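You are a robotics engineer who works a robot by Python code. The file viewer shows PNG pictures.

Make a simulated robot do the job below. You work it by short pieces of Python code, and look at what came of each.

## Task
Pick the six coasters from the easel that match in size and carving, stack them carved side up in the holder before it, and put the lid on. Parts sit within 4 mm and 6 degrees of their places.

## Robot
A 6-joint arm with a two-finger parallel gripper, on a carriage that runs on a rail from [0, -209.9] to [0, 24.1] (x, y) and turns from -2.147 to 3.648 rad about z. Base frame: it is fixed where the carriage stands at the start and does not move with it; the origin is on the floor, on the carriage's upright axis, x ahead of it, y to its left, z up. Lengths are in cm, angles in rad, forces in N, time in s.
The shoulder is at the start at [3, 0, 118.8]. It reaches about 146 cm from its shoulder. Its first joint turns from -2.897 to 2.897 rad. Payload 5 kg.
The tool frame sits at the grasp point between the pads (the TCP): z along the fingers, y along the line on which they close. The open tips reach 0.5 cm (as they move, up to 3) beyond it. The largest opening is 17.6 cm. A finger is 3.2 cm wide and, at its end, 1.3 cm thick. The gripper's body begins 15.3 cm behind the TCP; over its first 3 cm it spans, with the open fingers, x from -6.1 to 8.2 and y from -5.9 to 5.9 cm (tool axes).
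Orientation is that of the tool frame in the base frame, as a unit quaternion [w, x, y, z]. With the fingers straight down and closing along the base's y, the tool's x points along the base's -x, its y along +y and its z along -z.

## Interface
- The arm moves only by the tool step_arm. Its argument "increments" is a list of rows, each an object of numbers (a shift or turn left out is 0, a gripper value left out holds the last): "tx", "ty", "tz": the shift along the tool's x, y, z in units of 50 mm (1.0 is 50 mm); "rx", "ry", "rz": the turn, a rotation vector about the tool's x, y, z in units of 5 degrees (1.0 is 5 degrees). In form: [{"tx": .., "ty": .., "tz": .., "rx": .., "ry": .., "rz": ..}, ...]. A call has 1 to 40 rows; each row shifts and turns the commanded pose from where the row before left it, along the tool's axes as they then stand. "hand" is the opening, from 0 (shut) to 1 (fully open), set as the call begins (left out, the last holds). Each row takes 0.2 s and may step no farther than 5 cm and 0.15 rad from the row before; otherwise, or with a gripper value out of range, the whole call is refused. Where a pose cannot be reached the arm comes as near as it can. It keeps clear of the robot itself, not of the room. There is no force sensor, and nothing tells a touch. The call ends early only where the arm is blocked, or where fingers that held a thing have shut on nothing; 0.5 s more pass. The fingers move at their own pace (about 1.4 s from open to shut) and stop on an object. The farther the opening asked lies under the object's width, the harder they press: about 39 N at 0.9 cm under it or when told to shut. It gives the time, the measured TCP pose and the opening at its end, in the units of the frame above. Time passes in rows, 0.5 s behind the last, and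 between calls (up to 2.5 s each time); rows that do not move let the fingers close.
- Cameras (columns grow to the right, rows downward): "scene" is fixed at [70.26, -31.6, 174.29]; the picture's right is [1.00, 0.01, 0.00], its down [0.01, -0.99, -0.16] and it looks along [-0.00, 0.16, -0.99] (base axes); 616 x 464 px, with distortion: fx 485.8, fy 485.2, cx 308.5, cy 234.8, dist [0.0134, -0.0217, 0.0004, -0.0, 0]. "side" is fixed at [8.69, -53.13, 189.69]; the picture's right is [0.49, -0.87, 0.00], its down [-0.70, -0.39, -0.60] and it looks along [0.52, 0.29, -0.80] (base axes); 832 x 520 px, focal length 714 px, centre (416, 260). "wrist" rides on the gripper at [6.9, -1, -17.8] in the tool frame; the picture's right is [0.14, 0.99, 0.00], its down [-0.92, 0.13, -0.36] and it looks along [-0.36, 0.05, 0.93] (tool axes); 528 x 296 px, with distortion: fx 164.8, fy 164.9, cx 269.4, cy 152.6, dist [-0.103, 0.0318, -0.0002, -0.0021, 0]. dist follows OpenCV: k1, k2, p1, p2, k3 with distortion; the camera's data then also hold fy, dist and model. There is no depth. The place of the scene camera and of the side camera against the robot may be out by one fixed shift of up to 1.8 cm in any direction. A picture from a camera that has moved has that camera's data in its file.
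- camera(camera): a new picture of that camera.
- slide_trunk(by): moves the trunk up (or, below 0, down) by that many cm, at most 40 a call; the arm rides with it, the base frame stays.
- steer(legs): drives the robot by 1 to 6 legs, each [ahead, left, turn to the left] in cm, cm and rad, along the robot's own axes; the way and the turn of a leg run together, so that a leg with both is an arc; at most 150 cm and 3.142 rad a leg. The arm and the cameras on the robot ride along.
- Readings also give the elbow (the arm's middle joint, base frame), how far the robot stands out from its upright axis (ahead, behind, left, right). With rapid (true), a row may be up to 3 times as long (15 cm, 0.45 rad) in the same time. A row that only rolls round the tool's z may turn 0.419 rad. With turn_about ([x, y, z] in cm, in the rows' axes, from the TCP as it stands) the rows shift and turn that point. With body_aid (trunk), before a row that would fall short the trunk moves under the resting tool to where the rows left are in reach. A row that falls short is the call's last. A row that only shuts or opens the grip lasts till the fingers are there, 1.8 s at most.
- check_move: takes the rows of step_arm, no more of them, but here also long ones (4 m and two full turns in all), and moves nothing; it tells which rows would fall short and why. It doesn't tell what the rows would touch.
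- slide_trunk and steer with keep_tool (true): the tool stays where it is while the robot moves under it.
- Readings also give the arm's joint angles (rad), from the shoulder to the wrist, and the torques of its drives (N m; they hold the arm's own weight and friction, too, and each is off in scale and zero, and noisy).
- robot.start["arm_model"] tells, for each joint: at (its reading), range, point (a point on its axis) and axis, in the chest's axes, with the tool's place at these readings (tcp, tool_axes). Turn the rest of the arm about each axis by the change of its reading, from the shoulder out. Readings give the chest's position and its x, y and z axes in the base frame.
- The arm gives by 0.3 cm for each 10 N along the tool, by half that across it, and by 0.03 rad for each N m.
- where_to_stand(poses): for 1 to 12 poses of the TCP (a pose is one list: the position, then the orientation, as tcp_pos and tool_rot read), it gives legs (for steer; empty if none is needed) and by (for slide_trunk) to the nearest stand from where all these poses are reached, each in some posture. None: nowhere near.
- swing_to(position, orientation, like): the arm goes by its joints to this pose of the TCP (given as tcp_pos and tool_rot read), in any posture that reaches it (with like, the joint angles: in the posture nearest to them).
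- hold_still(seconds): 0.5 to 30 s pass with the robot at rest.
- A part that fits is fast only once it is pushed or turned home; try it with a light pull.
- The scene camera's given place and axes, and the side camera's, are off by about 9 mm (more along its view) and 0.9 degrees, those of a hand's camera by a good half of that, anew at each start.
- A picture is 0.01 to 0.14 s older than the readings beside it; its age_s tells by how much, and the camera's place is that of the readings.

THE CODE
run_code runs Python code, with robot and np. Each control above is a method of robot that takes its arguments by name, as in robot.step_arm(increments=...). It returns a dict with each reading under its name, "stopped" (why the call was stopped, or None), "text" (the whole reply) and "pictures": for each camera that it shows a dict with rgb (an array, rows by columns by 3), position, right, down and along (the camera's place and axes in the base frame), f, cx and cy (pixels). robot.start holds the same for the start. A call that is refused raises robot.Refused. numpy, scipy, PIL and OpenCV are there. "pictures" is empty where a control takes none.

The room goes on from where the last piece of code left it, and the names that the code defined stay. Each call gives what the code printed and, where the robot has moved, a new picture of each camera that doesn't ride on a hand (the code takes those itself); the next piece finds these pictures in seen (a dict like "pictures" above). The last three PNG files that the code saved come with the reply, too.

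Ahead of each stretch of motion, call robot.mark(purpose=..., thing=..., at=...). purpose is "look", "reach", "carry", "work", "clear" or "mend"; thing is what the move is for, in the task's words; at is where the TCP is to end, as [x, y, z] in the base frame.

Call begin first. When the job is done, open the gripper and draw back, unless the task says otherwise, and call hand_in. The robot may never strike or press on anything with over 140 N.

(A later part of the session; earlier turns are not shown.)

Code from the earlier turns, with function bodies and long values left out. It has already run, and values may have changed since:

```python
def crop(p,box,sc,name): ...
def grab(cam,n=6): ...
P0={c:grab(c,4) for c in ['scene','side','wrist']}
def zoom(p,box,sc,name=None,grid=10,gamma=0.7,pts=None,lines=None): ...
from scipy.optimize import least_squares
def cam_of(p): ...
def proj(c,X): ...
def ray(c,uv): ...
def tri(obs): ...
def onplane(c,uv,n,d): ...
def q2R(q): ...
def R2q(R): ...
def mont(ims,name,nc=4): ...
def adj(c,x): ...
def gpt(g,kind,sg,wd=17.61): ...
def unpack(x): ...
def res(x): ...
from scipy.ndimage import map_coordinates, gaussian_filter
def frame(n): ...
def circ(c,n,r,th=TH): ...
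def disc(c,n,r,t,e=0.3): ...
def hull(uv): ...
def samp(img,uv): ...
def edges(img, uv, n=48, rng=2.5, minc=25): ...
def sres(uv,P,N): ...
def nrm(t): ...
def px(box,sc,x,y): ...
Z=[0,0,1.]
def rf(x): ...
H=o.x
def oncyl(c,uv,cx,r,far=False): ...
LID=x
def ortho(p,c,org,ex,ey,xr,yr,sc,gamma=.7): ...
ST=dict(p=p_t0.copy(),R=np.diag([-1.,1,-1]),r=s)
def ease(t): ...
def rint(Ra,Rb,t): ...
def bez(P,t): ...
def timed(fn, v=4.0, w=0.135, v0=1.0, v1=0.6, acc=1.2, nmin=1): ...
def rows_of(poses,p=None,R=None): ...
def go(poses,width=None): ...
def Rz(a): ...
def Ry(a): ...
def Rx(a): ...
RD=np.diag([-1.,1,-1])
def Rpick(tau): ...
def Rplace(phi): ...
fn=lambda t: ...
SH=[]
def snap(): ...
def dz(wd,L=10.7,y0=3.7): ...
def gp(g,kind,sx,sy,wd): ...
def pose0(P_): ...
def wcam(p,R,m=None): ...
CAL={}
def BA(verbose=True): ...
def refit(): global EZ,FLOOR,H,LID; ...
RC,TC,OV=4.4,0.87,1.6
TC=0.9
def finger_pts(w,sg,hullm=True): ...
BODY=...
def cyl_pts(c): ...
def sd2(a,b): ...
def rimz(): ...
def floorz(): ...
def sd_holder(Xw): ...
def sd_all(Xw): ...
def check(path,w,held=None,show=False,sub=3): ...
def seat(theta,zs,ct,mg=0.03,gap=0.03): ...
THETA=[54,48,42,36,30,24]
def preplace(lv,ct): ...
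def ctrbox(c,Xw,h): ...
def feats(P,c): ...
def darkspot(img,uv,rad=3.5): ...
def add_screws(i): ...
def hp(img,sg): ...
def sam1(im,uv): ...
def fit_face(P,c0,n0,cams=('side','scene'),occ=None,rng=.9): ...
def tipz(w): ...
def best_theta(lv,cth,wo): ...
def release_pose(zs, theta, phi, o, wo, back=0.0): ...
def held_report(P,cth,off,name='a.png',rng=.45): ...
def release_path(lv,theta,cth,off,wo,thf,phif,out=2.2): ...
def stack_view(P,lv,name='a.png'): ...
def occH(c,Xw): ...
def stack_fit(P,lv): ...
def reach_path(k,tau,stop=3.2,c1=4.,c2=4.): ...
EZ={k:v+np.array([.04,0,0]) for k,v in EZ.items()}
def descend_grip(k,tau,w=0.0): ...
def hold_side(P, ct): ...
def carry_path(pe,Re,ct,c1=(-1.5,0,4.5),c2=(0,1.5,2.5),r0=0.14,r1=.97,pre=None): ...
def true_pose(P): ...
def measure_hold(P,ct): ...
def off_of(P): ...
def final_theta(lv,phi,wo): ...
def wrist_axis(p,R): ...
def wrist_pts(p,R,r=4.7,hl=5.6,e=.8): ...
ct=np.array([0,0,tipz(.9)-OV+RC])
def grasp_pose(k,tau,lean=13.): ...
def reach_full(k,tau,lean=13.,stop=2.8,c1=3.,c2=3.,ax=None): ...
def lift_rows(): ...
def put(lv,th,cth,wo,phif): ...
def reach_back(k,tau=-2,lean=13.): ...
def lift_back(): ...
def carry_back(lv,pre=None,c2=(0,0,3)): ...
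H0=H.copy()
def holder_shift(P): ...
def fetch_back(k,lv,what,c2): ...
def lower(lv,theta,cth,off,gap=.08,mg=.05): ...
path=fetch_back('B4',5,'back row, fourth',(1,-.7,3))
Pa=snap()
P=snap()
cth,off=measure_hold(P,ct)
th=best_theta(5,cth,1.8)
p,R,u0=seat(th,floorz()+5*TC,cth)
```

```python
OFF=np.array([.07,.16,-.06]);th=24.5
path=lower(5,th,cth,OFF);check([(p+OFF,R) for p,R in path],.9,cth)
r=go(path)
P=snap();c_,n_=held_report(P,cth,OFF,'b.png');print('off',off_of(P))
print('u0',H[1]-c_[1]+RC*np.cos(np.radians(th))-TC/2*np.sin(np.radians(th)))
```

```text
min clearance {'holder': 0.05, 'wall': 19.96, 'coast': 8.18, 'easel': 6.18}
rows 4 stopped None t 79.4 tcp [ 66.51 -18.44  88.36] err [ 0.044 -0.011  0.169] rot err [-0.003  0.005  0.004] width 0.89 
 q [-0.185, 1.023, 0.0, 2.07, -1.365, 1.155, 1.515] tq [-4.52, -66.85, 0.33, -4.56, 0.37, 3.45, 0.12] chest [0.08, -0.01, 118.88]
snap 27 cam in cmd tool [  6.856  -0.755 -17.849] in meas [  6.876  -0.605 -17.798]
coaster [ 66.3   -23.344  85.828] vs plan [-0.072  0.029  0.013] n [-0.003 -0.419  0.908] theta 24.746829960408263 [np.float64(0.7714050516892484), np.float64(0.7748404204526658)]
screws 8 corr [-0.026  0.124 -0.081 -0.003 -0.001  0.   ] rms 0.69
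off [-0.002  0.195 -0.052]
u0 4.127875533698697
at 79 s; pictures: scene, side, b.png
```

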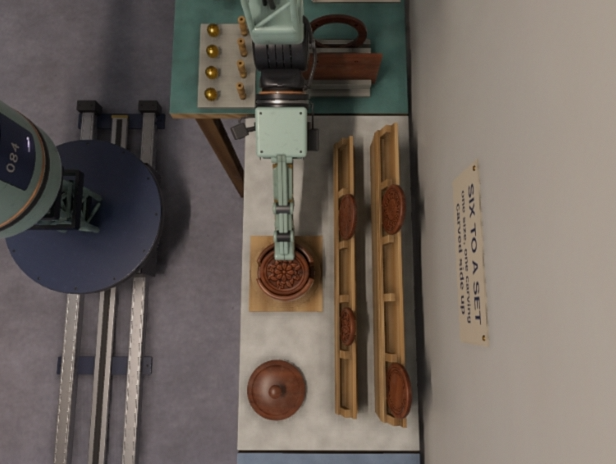

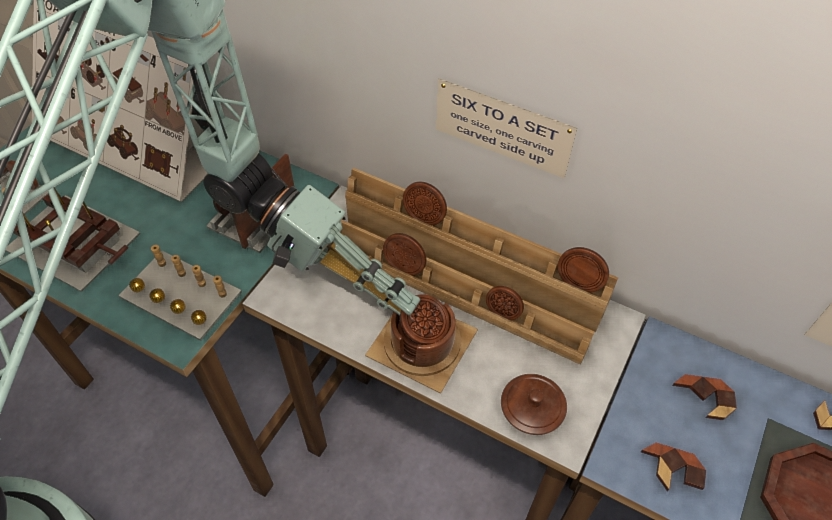

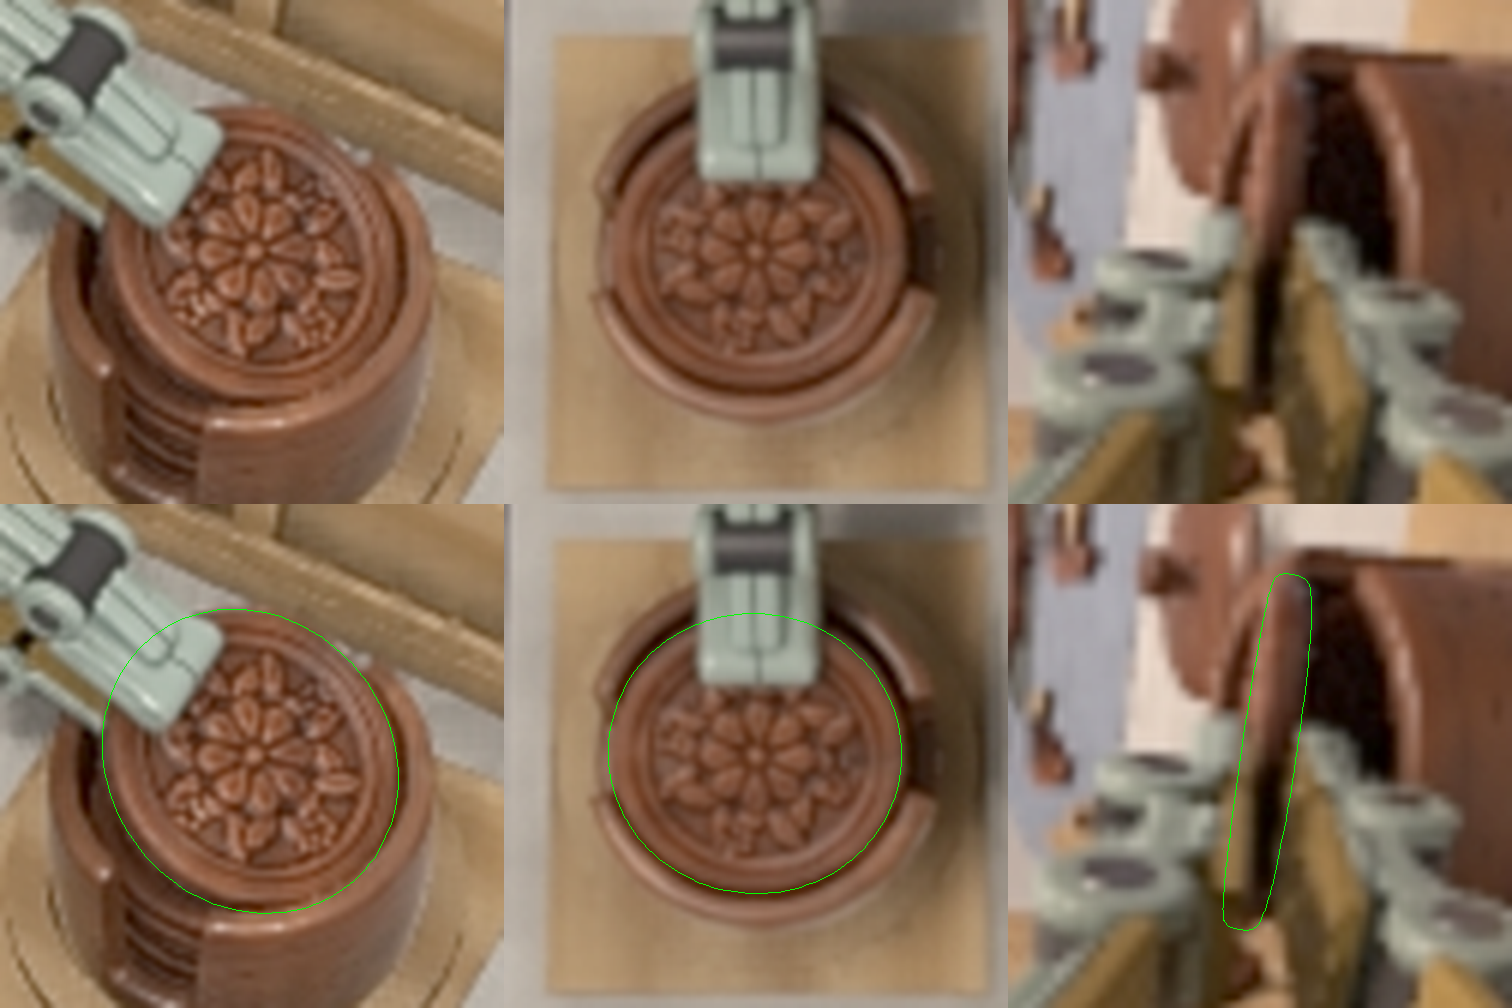

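```python
path=release_path(5,th,cth,OFF,1.75,final_theta(5,52,1.75),52)
check([(p+OFF,R) for p,R in path],1.75)
robot.mark(purpose='clear',thing='sixth coaster in the holder',at=list(map(float,path[-1][0])))
r=go(path,1.75)
P=snap();stack_view(P,5);stack_fit(P,5);print(holder_shift(P))
ims=[]
K=CAL['X']['knob']
for i in (4,23,26,27):
    wc=wcam(*pose0(SH[i]));ims.append(zoom(SH[i]['wrist'],ctrbox(wc,K-[0,0,1.5],22),10,gamma=.8,grid=0,pts=[proj(wc,np.r_[LID[:2],z_]) for z_ in(79,80,81,82,83)]))
for c in('side','scene'):
    cm=CAL['cs'][c];ims.append(zoom(P[c],ctrbox(cm,K,22),10,gamma=.8,grid=0,pts=[proj(cm,np.r_[LID[:2],z_]) for z_ in(79,80,81,82,83)],lines=[proj(cm,circ(np.r_[LID[:2],81.34],Z,1.25))]))
mont(ims,'b.png',3)
```

```text
final theta 20.0
min clearance {'holder': -0.07, 'wall': 19.96, 'coast': 9.47, 'easel': 8.16}
rows 9 stopped None t 82.0 tcp [ 66.54 -17.11  90.74] err [ 0.074 -0.002  0.104] rot err [-0.005  0.     0.006] width 1.75 
 q [-0.054, 0.782, 0.0, 2.14, -1.255, 0.707, 1.229] tq [-5.37, -59.84, 0.9, -8.64, 0.04, 2.13, 0.21] chest [0.06, -0.01, 118.88]
snap 28 cam in cmd tool [  6.776  -0.845 -17.581] in meas [  6.787  -0.831 -17.522]
level 5 centre [ 66.325 -23.241  83.91 ] vs ideal [-0.047 -0.207 -0.04 ] tilt 0.4 [0.74 0.72]
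[[ 0.051 -0.079  0.507  0.499]
 [ 0.059 -0.067 -0.044  0.849]]
at 82 s; pictures: scene, side, a.png, b.png
```

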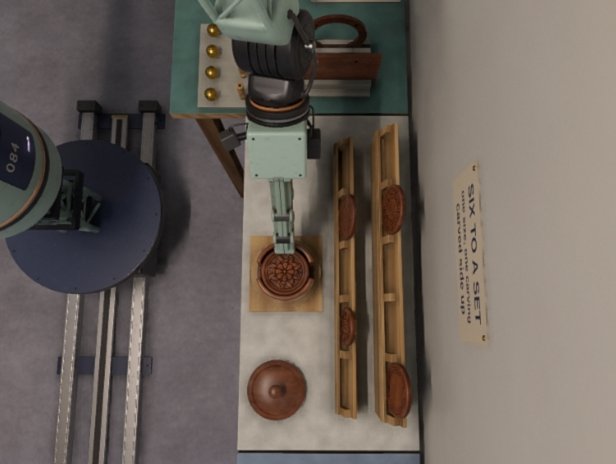

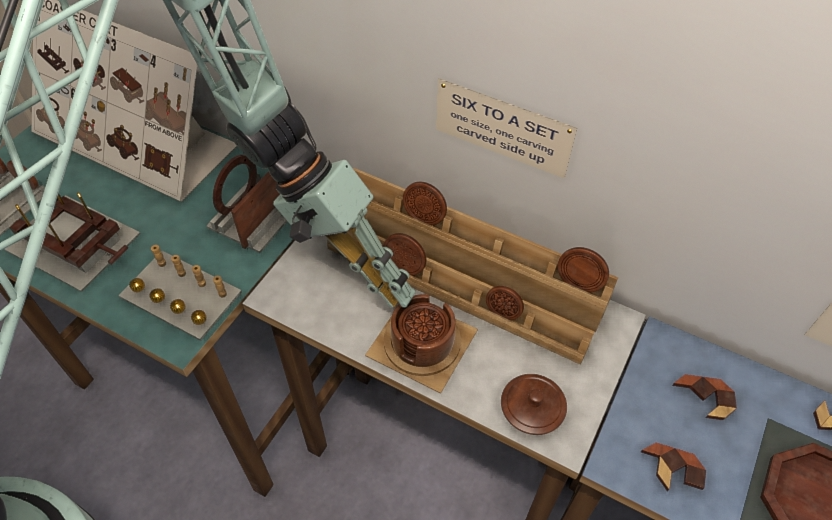

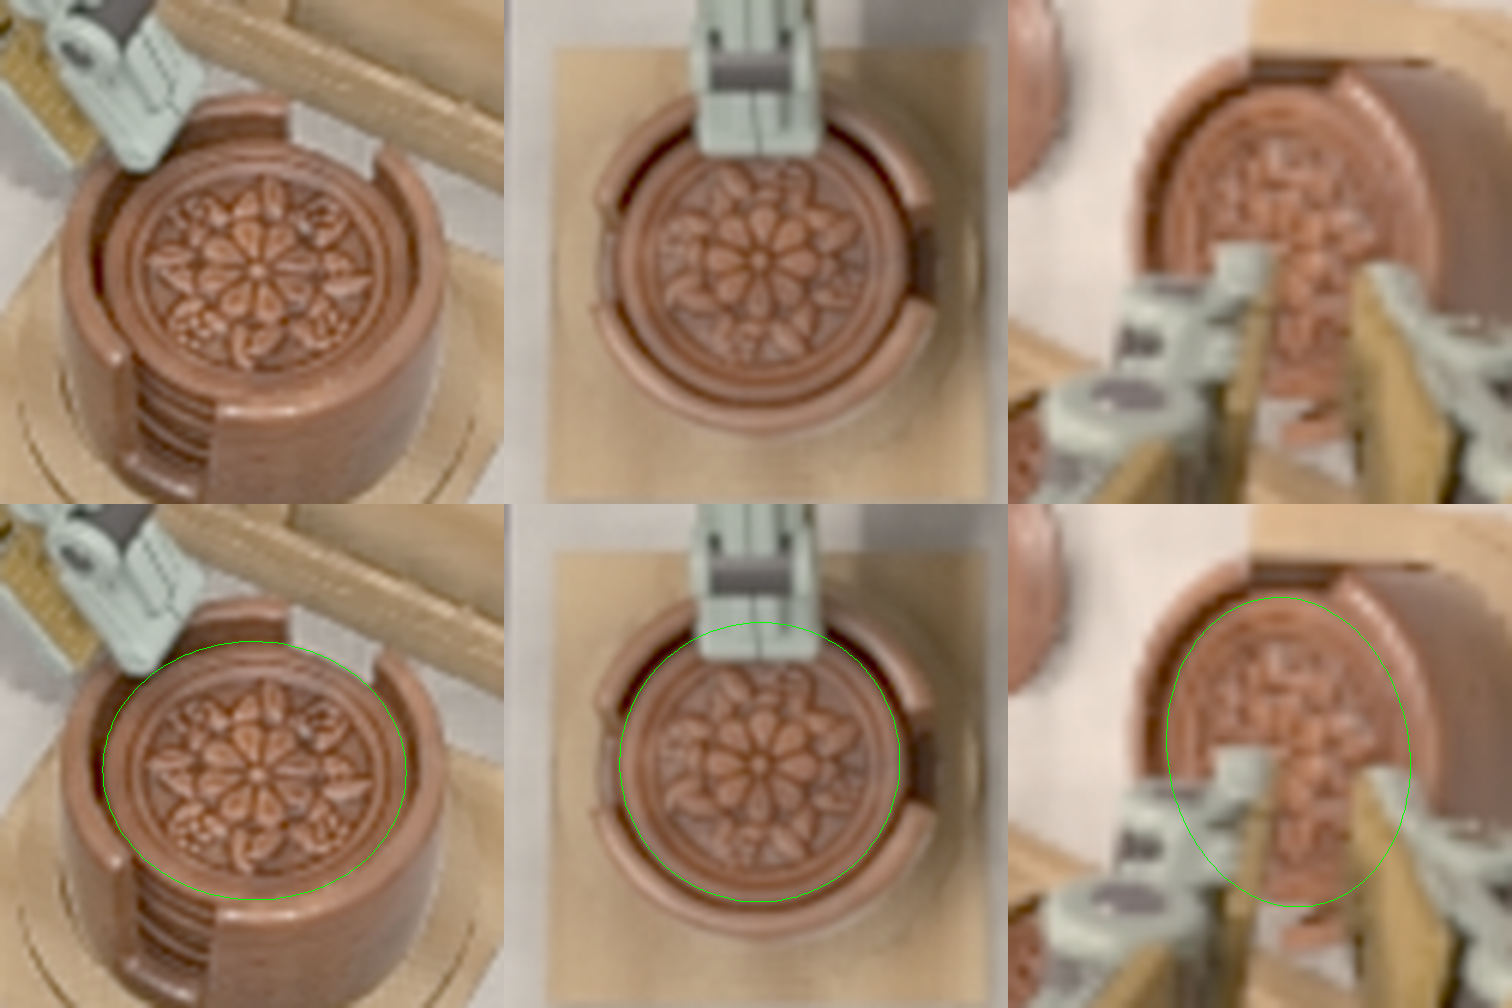

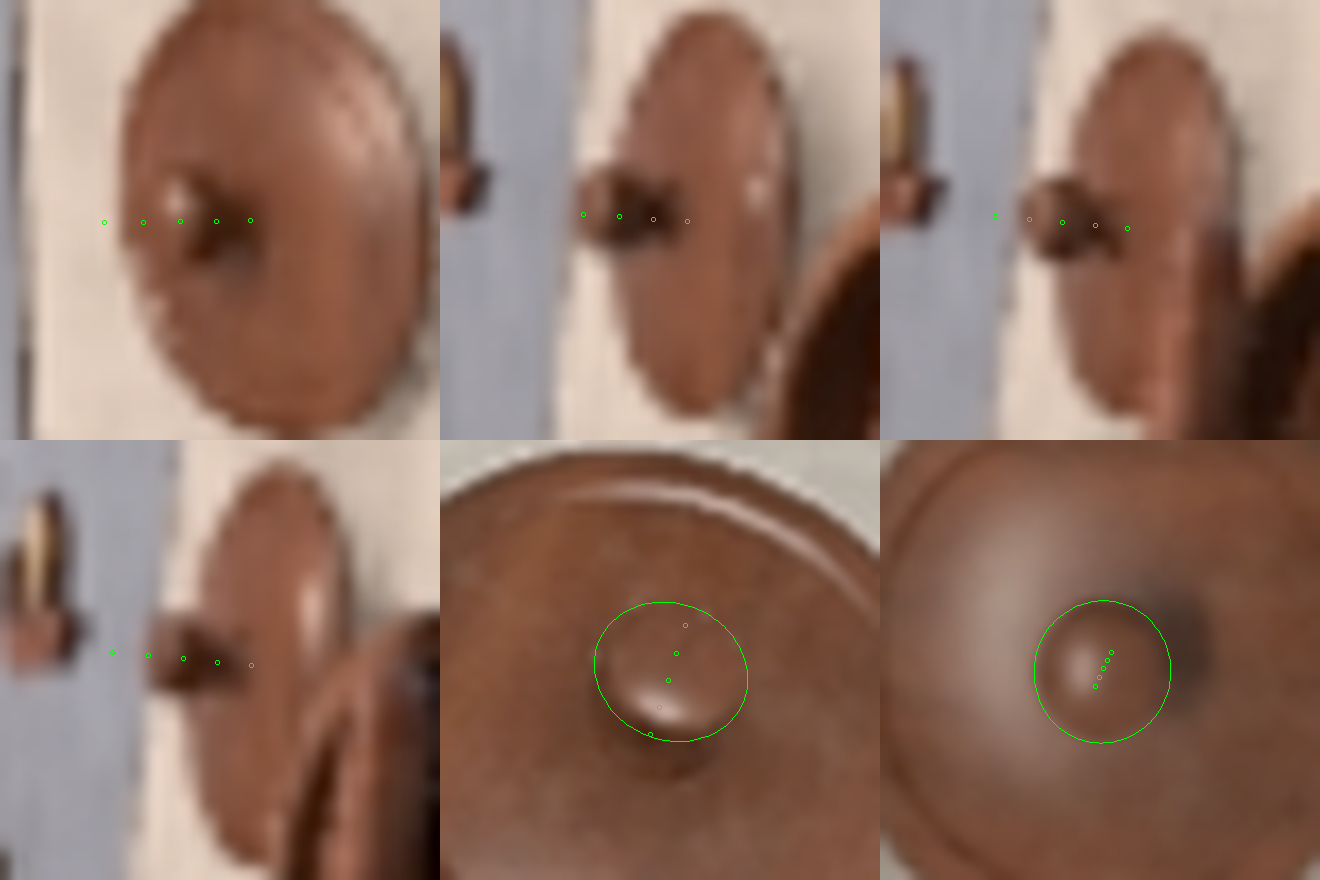

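```python
pl=np.array([LID[0]-.02,LID[1],80.15+tipz(2.3)])
pa,Ra=ST['p'].copy(),ST['R'].copy();tp=np.array([0,0,2.85]);a=pa+Ra@tp;e=pl+RD@tp+[0,0,2.5]
def fn(t):
    if t>.88: return pl+np.array([0,0,2.5])*(1-t)/.12,RD
    t/=.88;R=rint(Ra,RD,np.clip(t/.85,0,1));return bez([a,a+[0,-5,2.5],e+[0,0,8],e],t)-R@tp,R
path=timed(fn,v1=.35,acc=1.0);check(path,4.5)
robot.mark(purpose='reach',thing='lid',at=list(map(float,pl)))
r=go(path,4.5);assert not r['stopped']
Pz=snap();wc=wcam(*pose0(Pz))
mont([zoom(Pz['wrist'],ctrbox(wc,K,50),6,grid=0,lines=[proj(wc,circ(LID[:3],Z,LID[3])),proj(wc,circ(np.r_[LID[:2],81.25],Z,1.17))]),zoom(Pz['side'],ctrbox(CAL['cs']['side'],K,50),6,grid=0)],'a.png')
```

```text
min clearance {'holder': 1.63, 'wall': 20.04, 'coast': 9.85, 'easel': 8.55}
rows 13 stopped None t 85.1 tcp [ 64.74 -44.83  83.  ] err [ 0.052  0.151 -0.048] rot err [ 0.002 -0.002 -0.002] width 4.43 
 q [0.63, 0.869, 0.0, 1.843, 0.003, 0.429, -0.634] tq [-4.4, -70.33, 0.93, -12.41, 0.7, 0.06, 0.21] chest [0.08, 0.0, 118.88]
snap 29 cam in cmd tool [  6.948  -0.769 -17.532] in meas [  6.963  -0.899 -17.596]
at 85 s; pictures: scene, side, a.png
```

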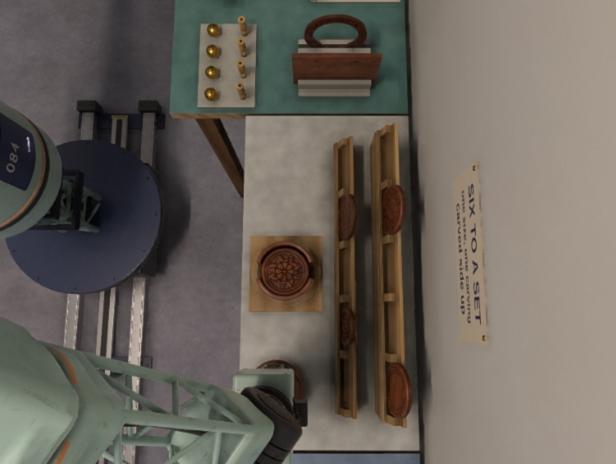

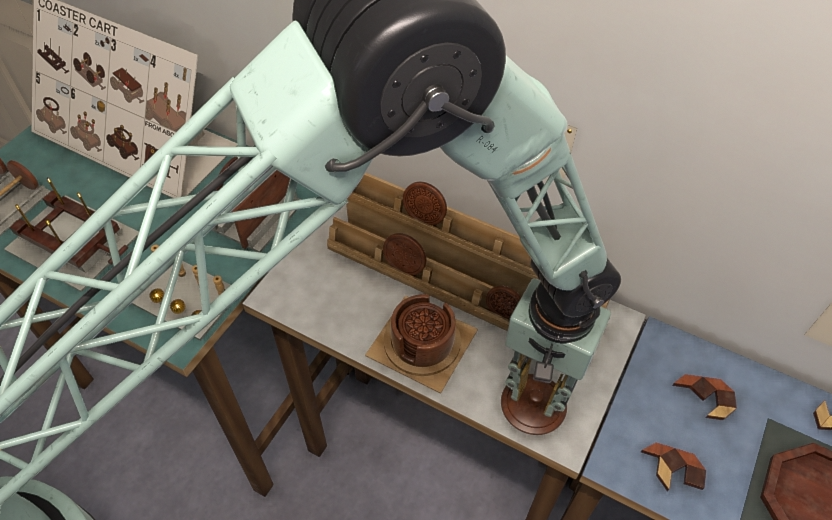

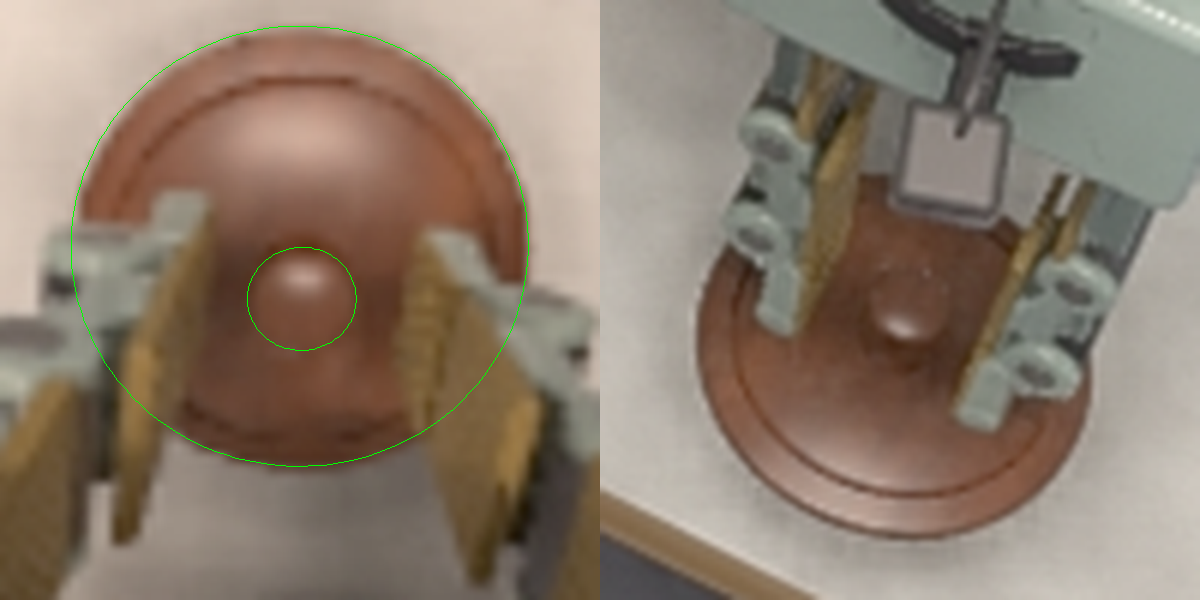

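```python
print(holder_shift(Pz))
r=go([(pl,RD)],1.3)
Pa=snap()
pt=np.array([H[0]-.05,H[1]-.08,pl[2]+6.8])
robot.mark(purpose='carry',thing='lid, onto the holder',at=list(map(float,pt)))
pe=pt+[0,0,1.6]
path=timed(lambda t:(bez([pl,pl+[0,0,13],pe+[0,-4,3.5],pe],t),RD),v=3.5,v0=.6,v1=.35,acc=1.0)
for p,R in path: print(p, 'lid bottom',round(77.69+p[2]-pl[2],2),'gap xy',round(np.linalg.norm(p[:2]-H[:2])-11,1))
assert all(77.69+p[2]-pl[2]>85.9 or np.linalg.norm(p[:2]-H[:2])>12.5 for p,R in path) and 1.8<r['width']<2.7
r=go(path)
P=snap()
def lid_fit(P,c0,name='a.png'):
    cams={'side':CAL['cs']['side'],'scene':CAL['cs']['scene'],'wrist':wcam(*pose0(P))}
    mont([zoom(P[c],ctrbox(cm,c0,45),6,None,grid=0,gamma=.6,lines=[hull(proj(cm,disc(c0,Z,LID[3],.3,.15)))] if k else None) for k in (0,1) for c,cm in cams.items()],name,3)
lid_fit(P,np.r_[H[:2],LID[2]+pe[2]-pl[2]])
mont([zoom(Q['wrist'],(222,95,322,195),5,grid=0) for Q in(Pz,Pa,P)],'b.png')
```

```text
[[ 0.053 -0.084  0.633  0.536]
 [ 0.063 -0.069 -0.082  0.814]]
rows 1 stopped None t 86.1 tcp [ 64.73 -44.82  83.01] err [ 0.042  0.161 -0.038] rot err [ 0.    -0.002 -0.002] width 2.32 
 q [0.63, 0.869, 0.0, 1.843, 0.003, 0.428, -0.634] tq [-3.28, -69.5, 1.61, -13.39, 0.71, 0.03, 0.13] chest [0.08, 0.0, 118.88]
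snap 30 cam in cmd tool [  6.958  -0.749 -17.532] in meas [  6.963  -0.924 -17.584]
[ 64.691 -44.944  84.046] lid bottom 78.69 gap xy 11.0
[ 64.717 -44.657  85.892] lid bottom 80.53 gap xy 10.7
[ 64.809 -43.638  88.428] lid bottom 83.07 gap xy 9.7
[ 64.997 -41.514  90.878] lid bottom 85.52 gap xy 7.5
[ 65.24  -38.709  92.519] lid bottom 87.16 gap xy 4.7
[ 65.502 -35.585  93.429] lid bottom 88.07 gap xy 1.6
[ 65.753 -32.464  93.75 ] lid bottom 88.39 gap xy -1.5
[ 65.959 -29.747  93.65 ] lid bottom 88.29 gap xy -4.3
[ 66.116 -27.49   93.298] lid bottom 87.94 gap xy -6.5
[ 66.225 -25.705  92.809] lid bottom 87.45 gap xy -8.3
[ 66.29  -24.394  92.272] lid bottom 86.91 gap xy -9.6
[ 66.317 -23.545  91.781] lid bottom 86.42 gap xy -10.5
[ 66.322 -23.113  91.448] lid bottom 86.09 gap xy -10.9
rows 13 stopped None t 89.2 tcp [ 66.35 -22.99  91.42] err [ 0.028  0.123 -0.028] rot err [ 0.    -0.002  0.   ] width 2.32 
 q [0.351, 0.686, 0.0, 2.049, 0.002, 0.405, -0.353] tq [-3.92, -61.33, 0.68, -13.05, 0.57, 0.16, 0.2] chest [0.07, 0.0, 118.88]
snap 31 cam in cmd tool [  7.102  -0.937 -17.722] in meas [  7.094  -1.06  -17.764]
at 89 s; pictures: scene, side, a.png, b.png
```

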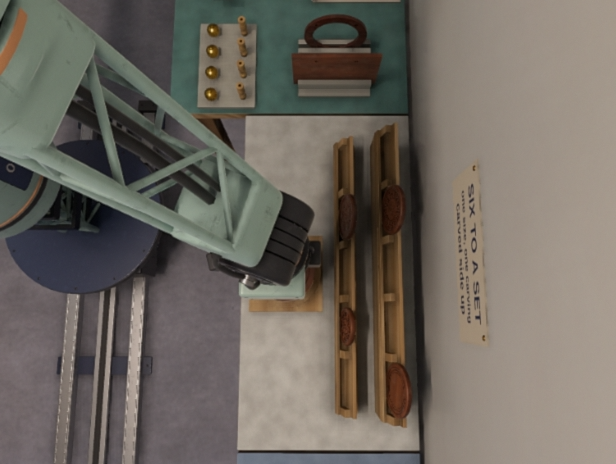

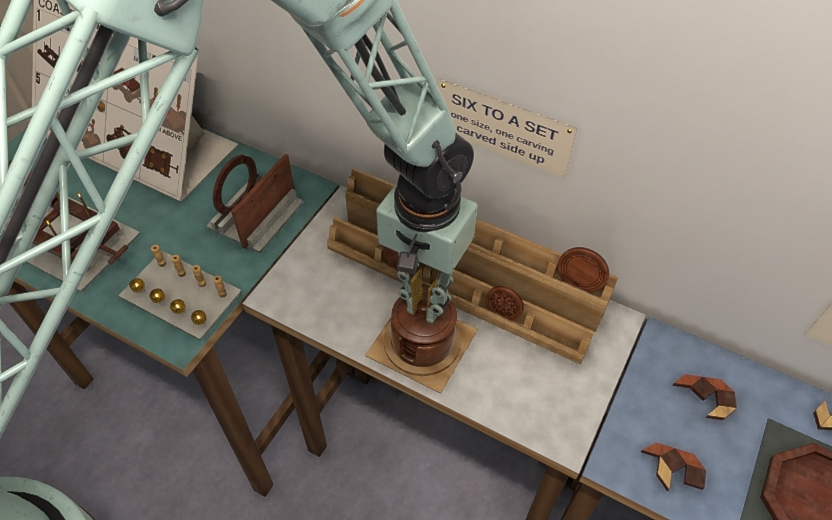

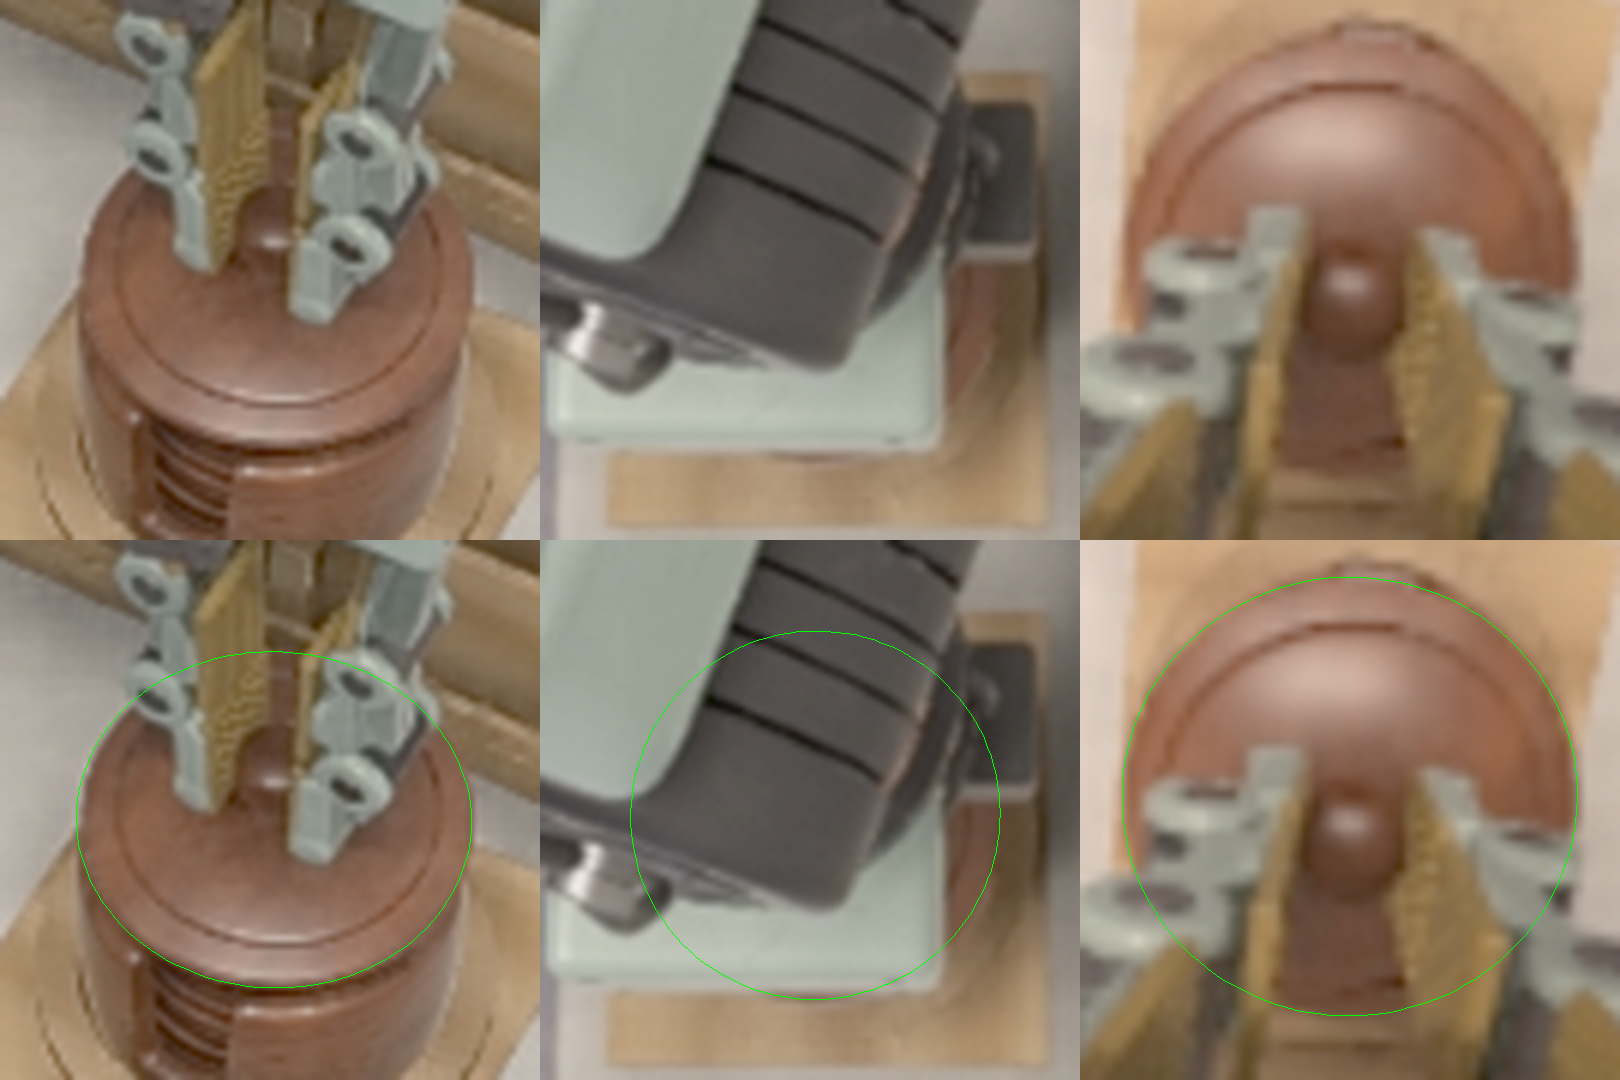

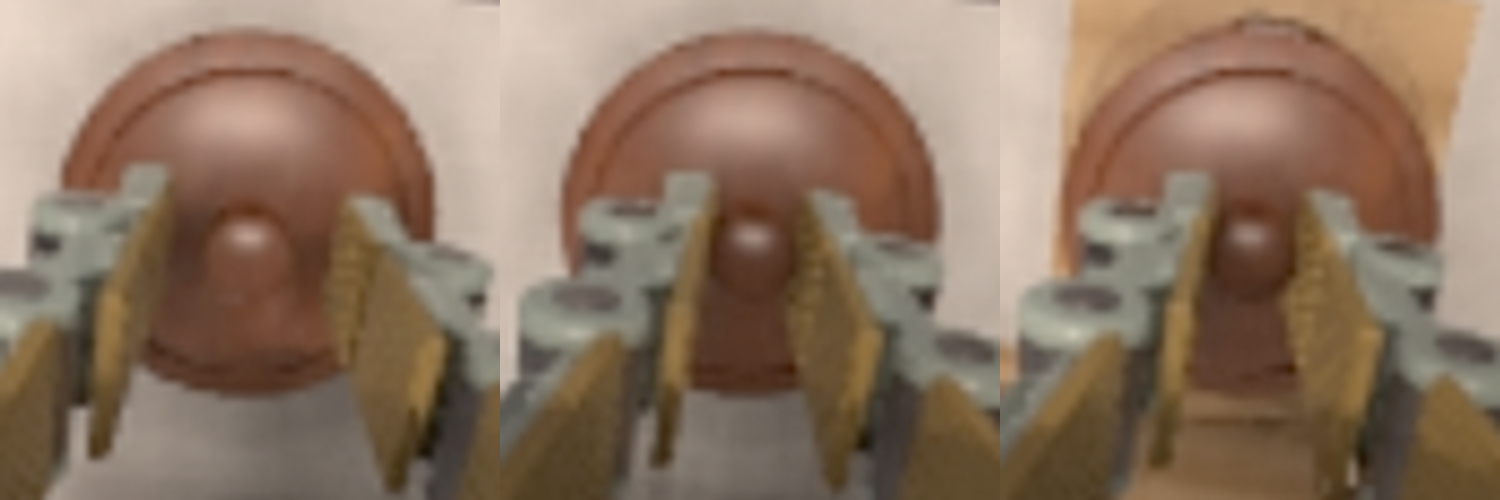

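```python
pa=ST['p'].copy();pt=pt+[-.02,.04,0]
r=go([(np.r_[pt[:2],pt[2]+d],RD) for d in (1.15,.65,.3,.05,-.1)])
P=snap()
lid_fit(P,np.r_[H[:2],LID[2]+6.7])
mont([zoom(Q['wrist'],(222,95,322,195),5,grid=0) for Q in(SH[-2],P)],'b.png')
```

```text
rows 5 stopped None t 90.4 tcp [ 66.25 -22.97  89.82] err [-0.052  0.103  0.072] rot err [ 0.002 -0.002 -0.002] width 2.32 
 q [0.351, 0.709, 0.0, 2.053, 0.005, 0.379, -0.356] tq [-3.41, -60.08, 1.84, -11.62, 0.57, 0.16, 0.11] chest [0.08, 0.0, 118.88]
snap 32 cam in cmd tool [  6.822  -0.977 -17.702] in meas [  6.733  -1.058 -17.646]
at 90 s; pictures: scene, side, a.png, b.png
```

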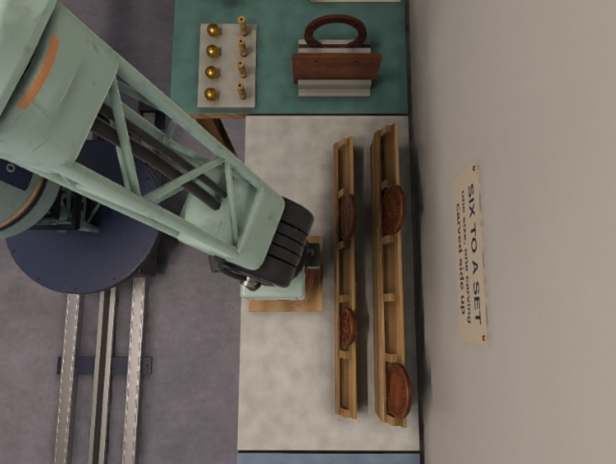

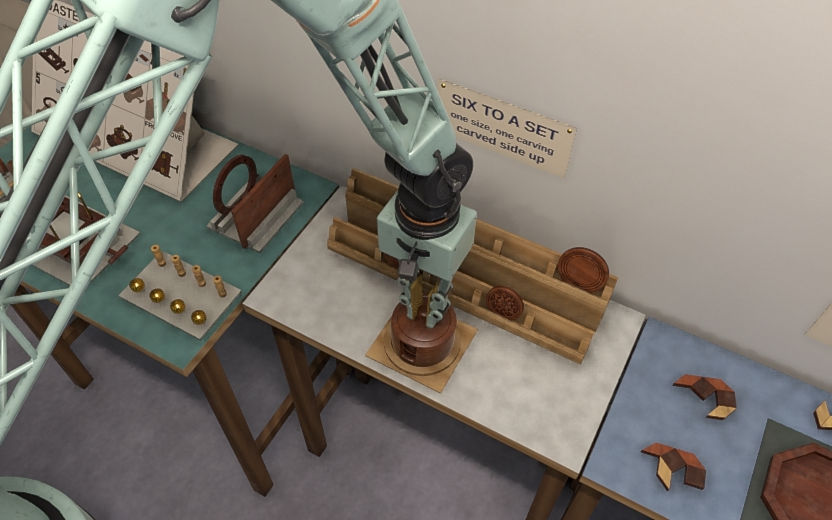

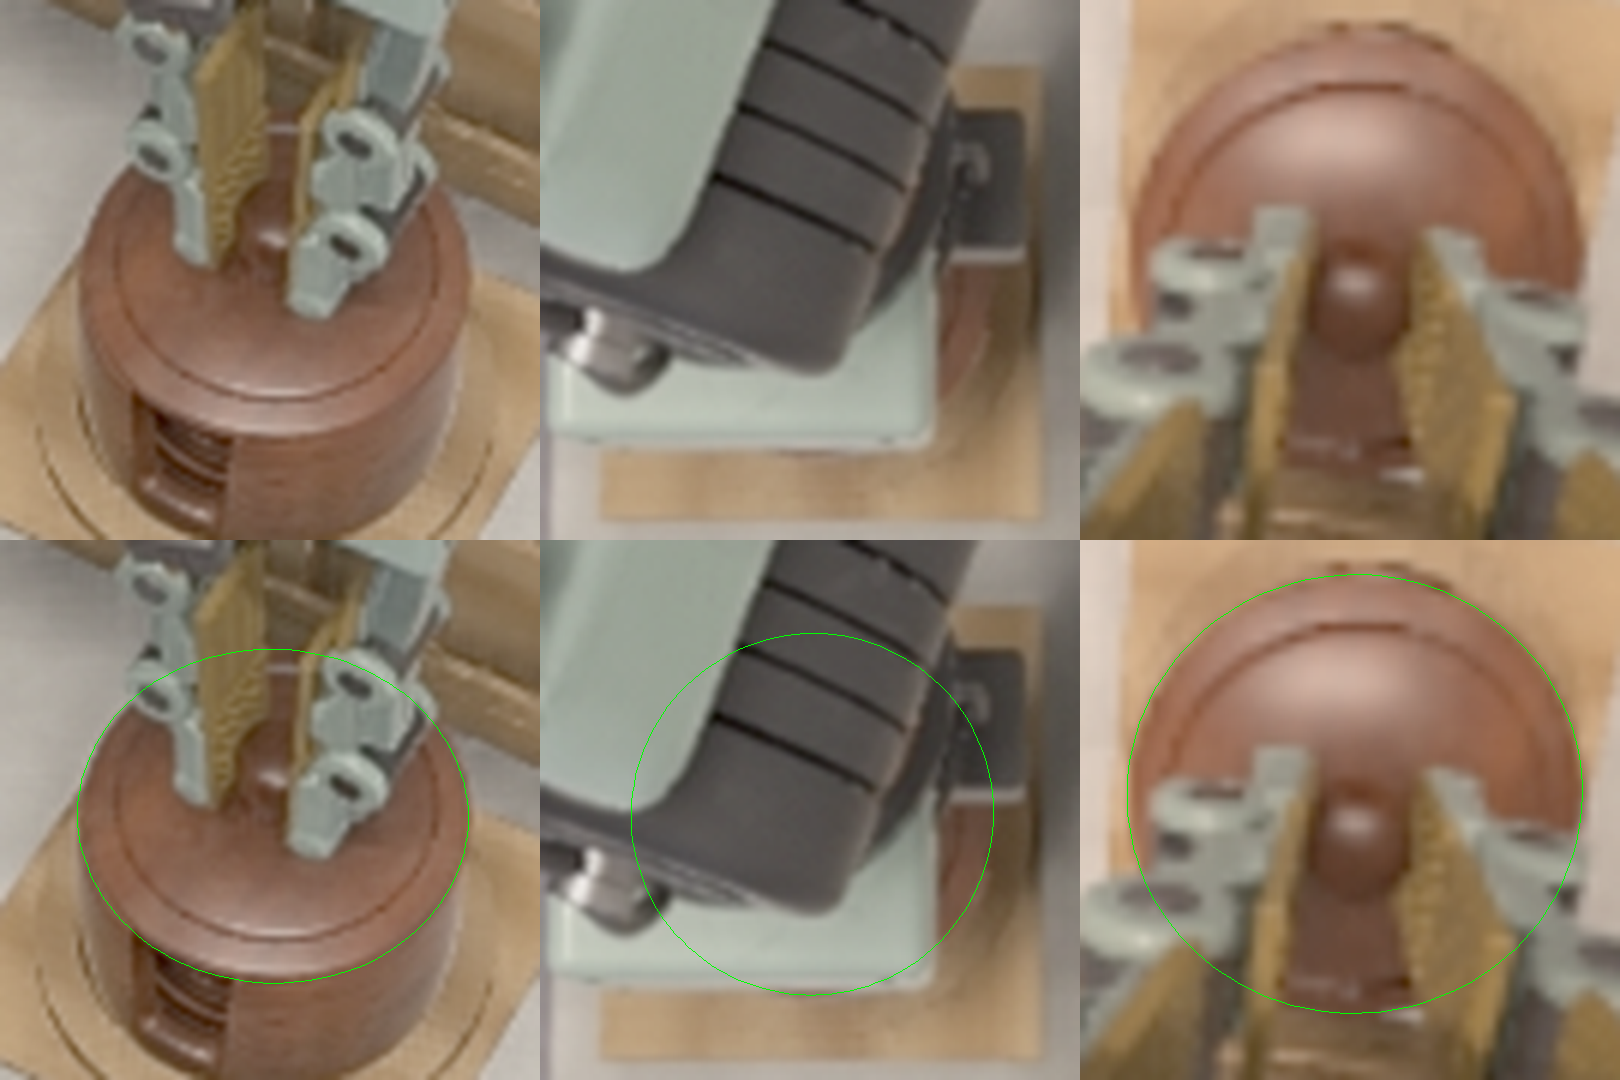

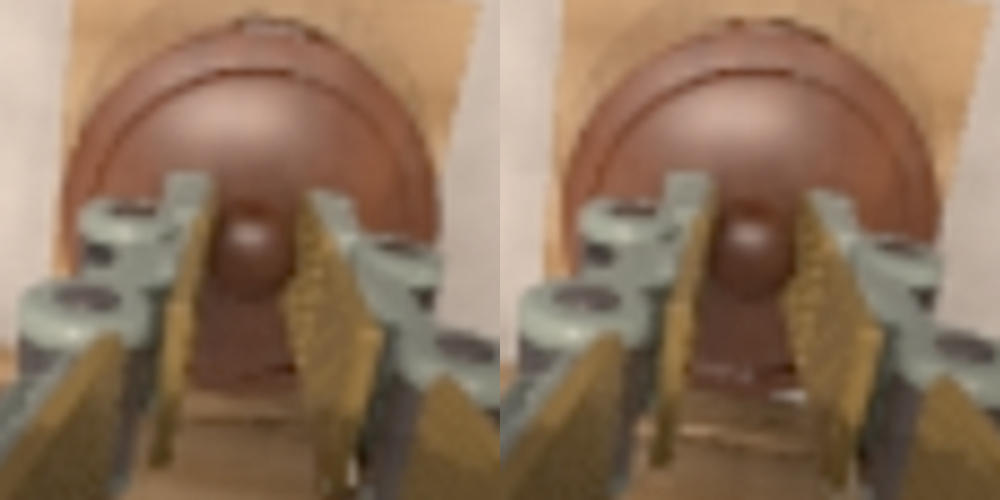

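```python
pp=ST['p']+[0,0,-.4]
robot.mark(purpose='work',thing='lid, pressed home',at=list(map(float,pp)))
r=go([(pp+[0,0,.2],RD),(pp,RD)])
P=snap()
mont([zoom(Q['side'],(380,275,470,375),7,grid=10) for Q in(SH[-2],P)],'a.png')
```

```text
rows 2 stopped None t 91.0 tcp [ 66.26 -22.96  89.82] err [-0.042  0.113  0.472] rot err [ 0.002  0.    -0.002] width 2.32 
 q [0.351, 0.71, 0.0, 2.051, 0.003, 0.38, -0.354] tq [-3.69, -53.37, 0.77, -11.99, 0.67, -0.83, 0.19] chest [0.03, 0.01, 118.9]
snap 33 cam in cmd tool [  6.802  -0.977 -18.112] in meas [  6.758  -1.068 -17.642]
at 91 s; pictures: scene, side, a.png
```

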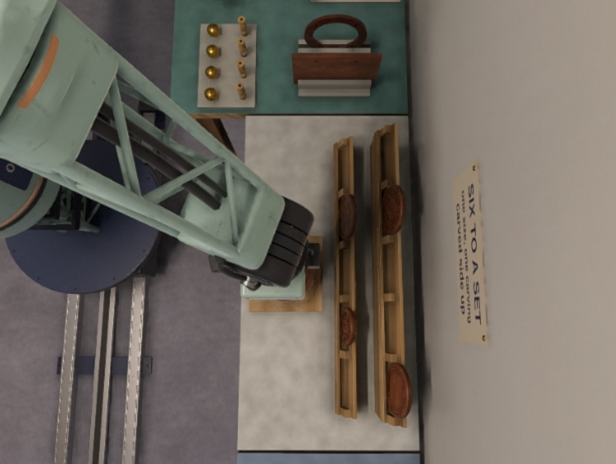

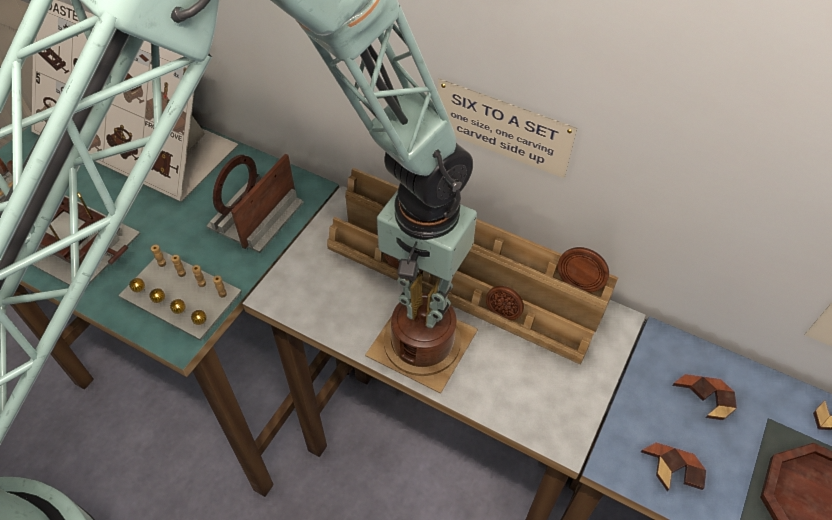

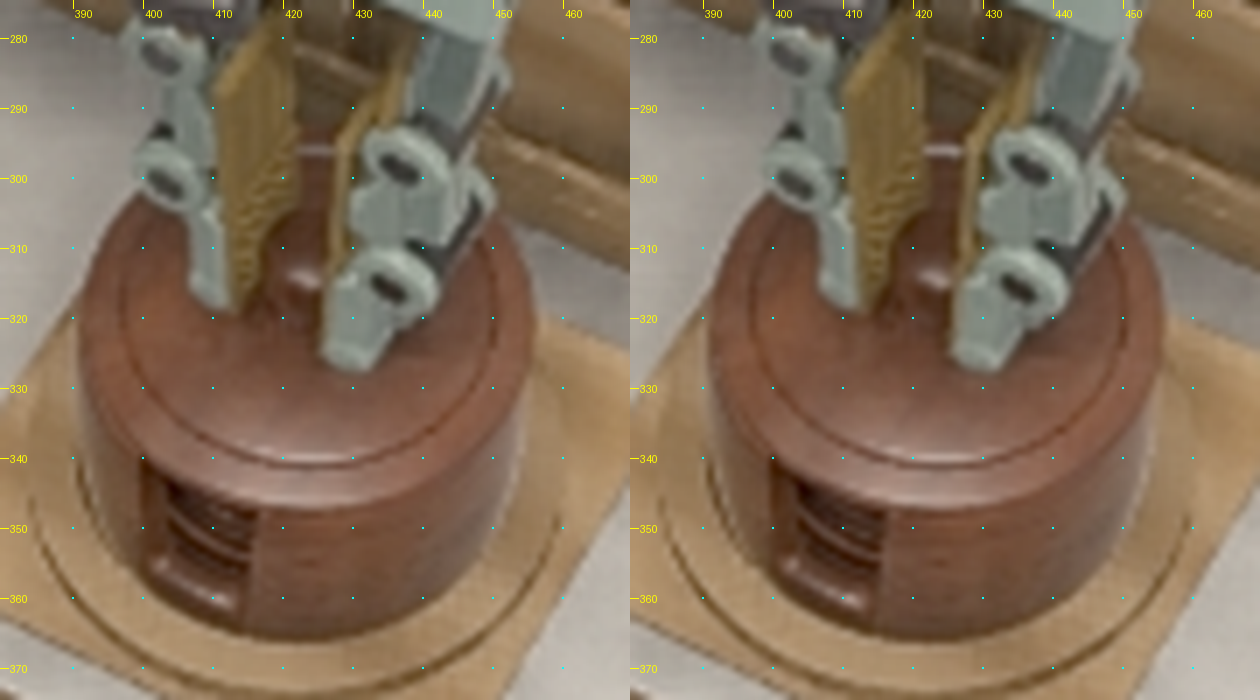

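```python
pa=ST['p']+[0,0,.4];pe=np.array([65.,-10,106])
robot.mark(purpose='clear',thing='lid on the holder',at=list(map(float,pe)))
r=go([(pa,RD)],5.0)
path=timed(lambda t:(bez([pa,pa+[0,0,9],pe+[0,-6,-3],pe],t),RD),v0=.7)
r=go(path,17.6)
P=snap()
C=CAL['cs'];x=np.r_[H[:2],LID[2]+6.8,0,0]
# lid pose from its turned groove, measured the same way on the table and on the holder
def groove(P,x0):
    x=np.array(x0,float)
    for it in range(4):
        ob={}
        for c in C:
            n=np.array([x[4],x[5],1.]);g=P[c]['rgb'][...,0].astype(float);g=gaussian_filter(g,.4)-gaussian_filter(g,1.5)
            rs_=x[3]+np.arange(-.3,.301,.02);S=np.array([map_coordinates(g,proj(C[c],circ(x[:3],n,r_))[:,::-1].T,order=3) for r_ in rs_])
            j=S.argmin(0);ob[c]=np.array([proj(C[c],circ(x[:3],n,rs_[jj])[i]) for i,jj in enumerate(j) if 0<jj<len(rs_)-1])
        def f(x):
            n=np.array([x[4],x[5],1.]);return np.concatenate([np.linalg.norm(onplane(C[c],ob[c],n,n@x[:3])-x[:3],axis=1)-x[3] for c in C])
        o=least_squares(f,x,loss='cauchy',f_scale=.04);x=o.x
    return x,np.median(abs(o.fun))
g0,e0=groove(P0,[*LID[:2],LID[2]+.5,4.5,0,0]);g1,e1=groove(P,[*H[:2],g0[2]+6.8,g0[3],0,0])
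print('table',g0,e0,'holder',g1,e1,'offset',g1[:2]-H[:2],'rise',g1[2]-g0[2],'tilt',np.degrees(np.hypot(*(g1[4:]-g0[4:]))))
mont([zoom(P[c],ctrbox(C[c],g1[:3],50),6,grid=0) for c in C],'a.png')
mont([zoom(Q['side'],(100,130,660,450),2,grid=0,gamma=.85) for Q in(P0,P)],'b.png',1)
```

```text
rows 1 stopped None t 91.8 tcp [ 66.47 -23.13  89.65] err [ 0.168 -0.057 -0.098] rot err [ 0.002  0.    -0.002] width 5.04 
 q [0.351, 0.712, 0.0, 2.051, 0.003, 0.379, -0.354] tq [-4.6, -60.44, 0.91, -11.39, 0.73, 0.39, 0.12] chest [0.08, 0.0, 118.88]
rows 10 stopped None t 94.2 tcp [ 65.22  -9.93 106.11] err [0.22 0.07 0.11] rot err [-0.002  0.002 -0.002] width 17.57 
 q [0.157, 0.45, 0.0, 2.079, -0.005, 0.614, -0.152] tq [-2.76, -49.81, 0.91, -16.17, 0.72, 0.14, 0.11] chest [0.07, 0.01, 118.88]
snap 34 cam in cmd tool [  6.69  -0.74 -17.76] in meas [  6.944  -0.859 -17.634]
table [ 64.671 -44.996  78.892   4.449   0.053   0.004] 0.02027129684084672 holder [ 66.328 -23.14   85.724   4.44    0.039   0.015] 0.0353594373150079 offset [-0.044 -0.107] rise 6.83213514988887 tilt 1.0603554722359827
at 94 s; pictures: scene, side, a.png, b.png
```

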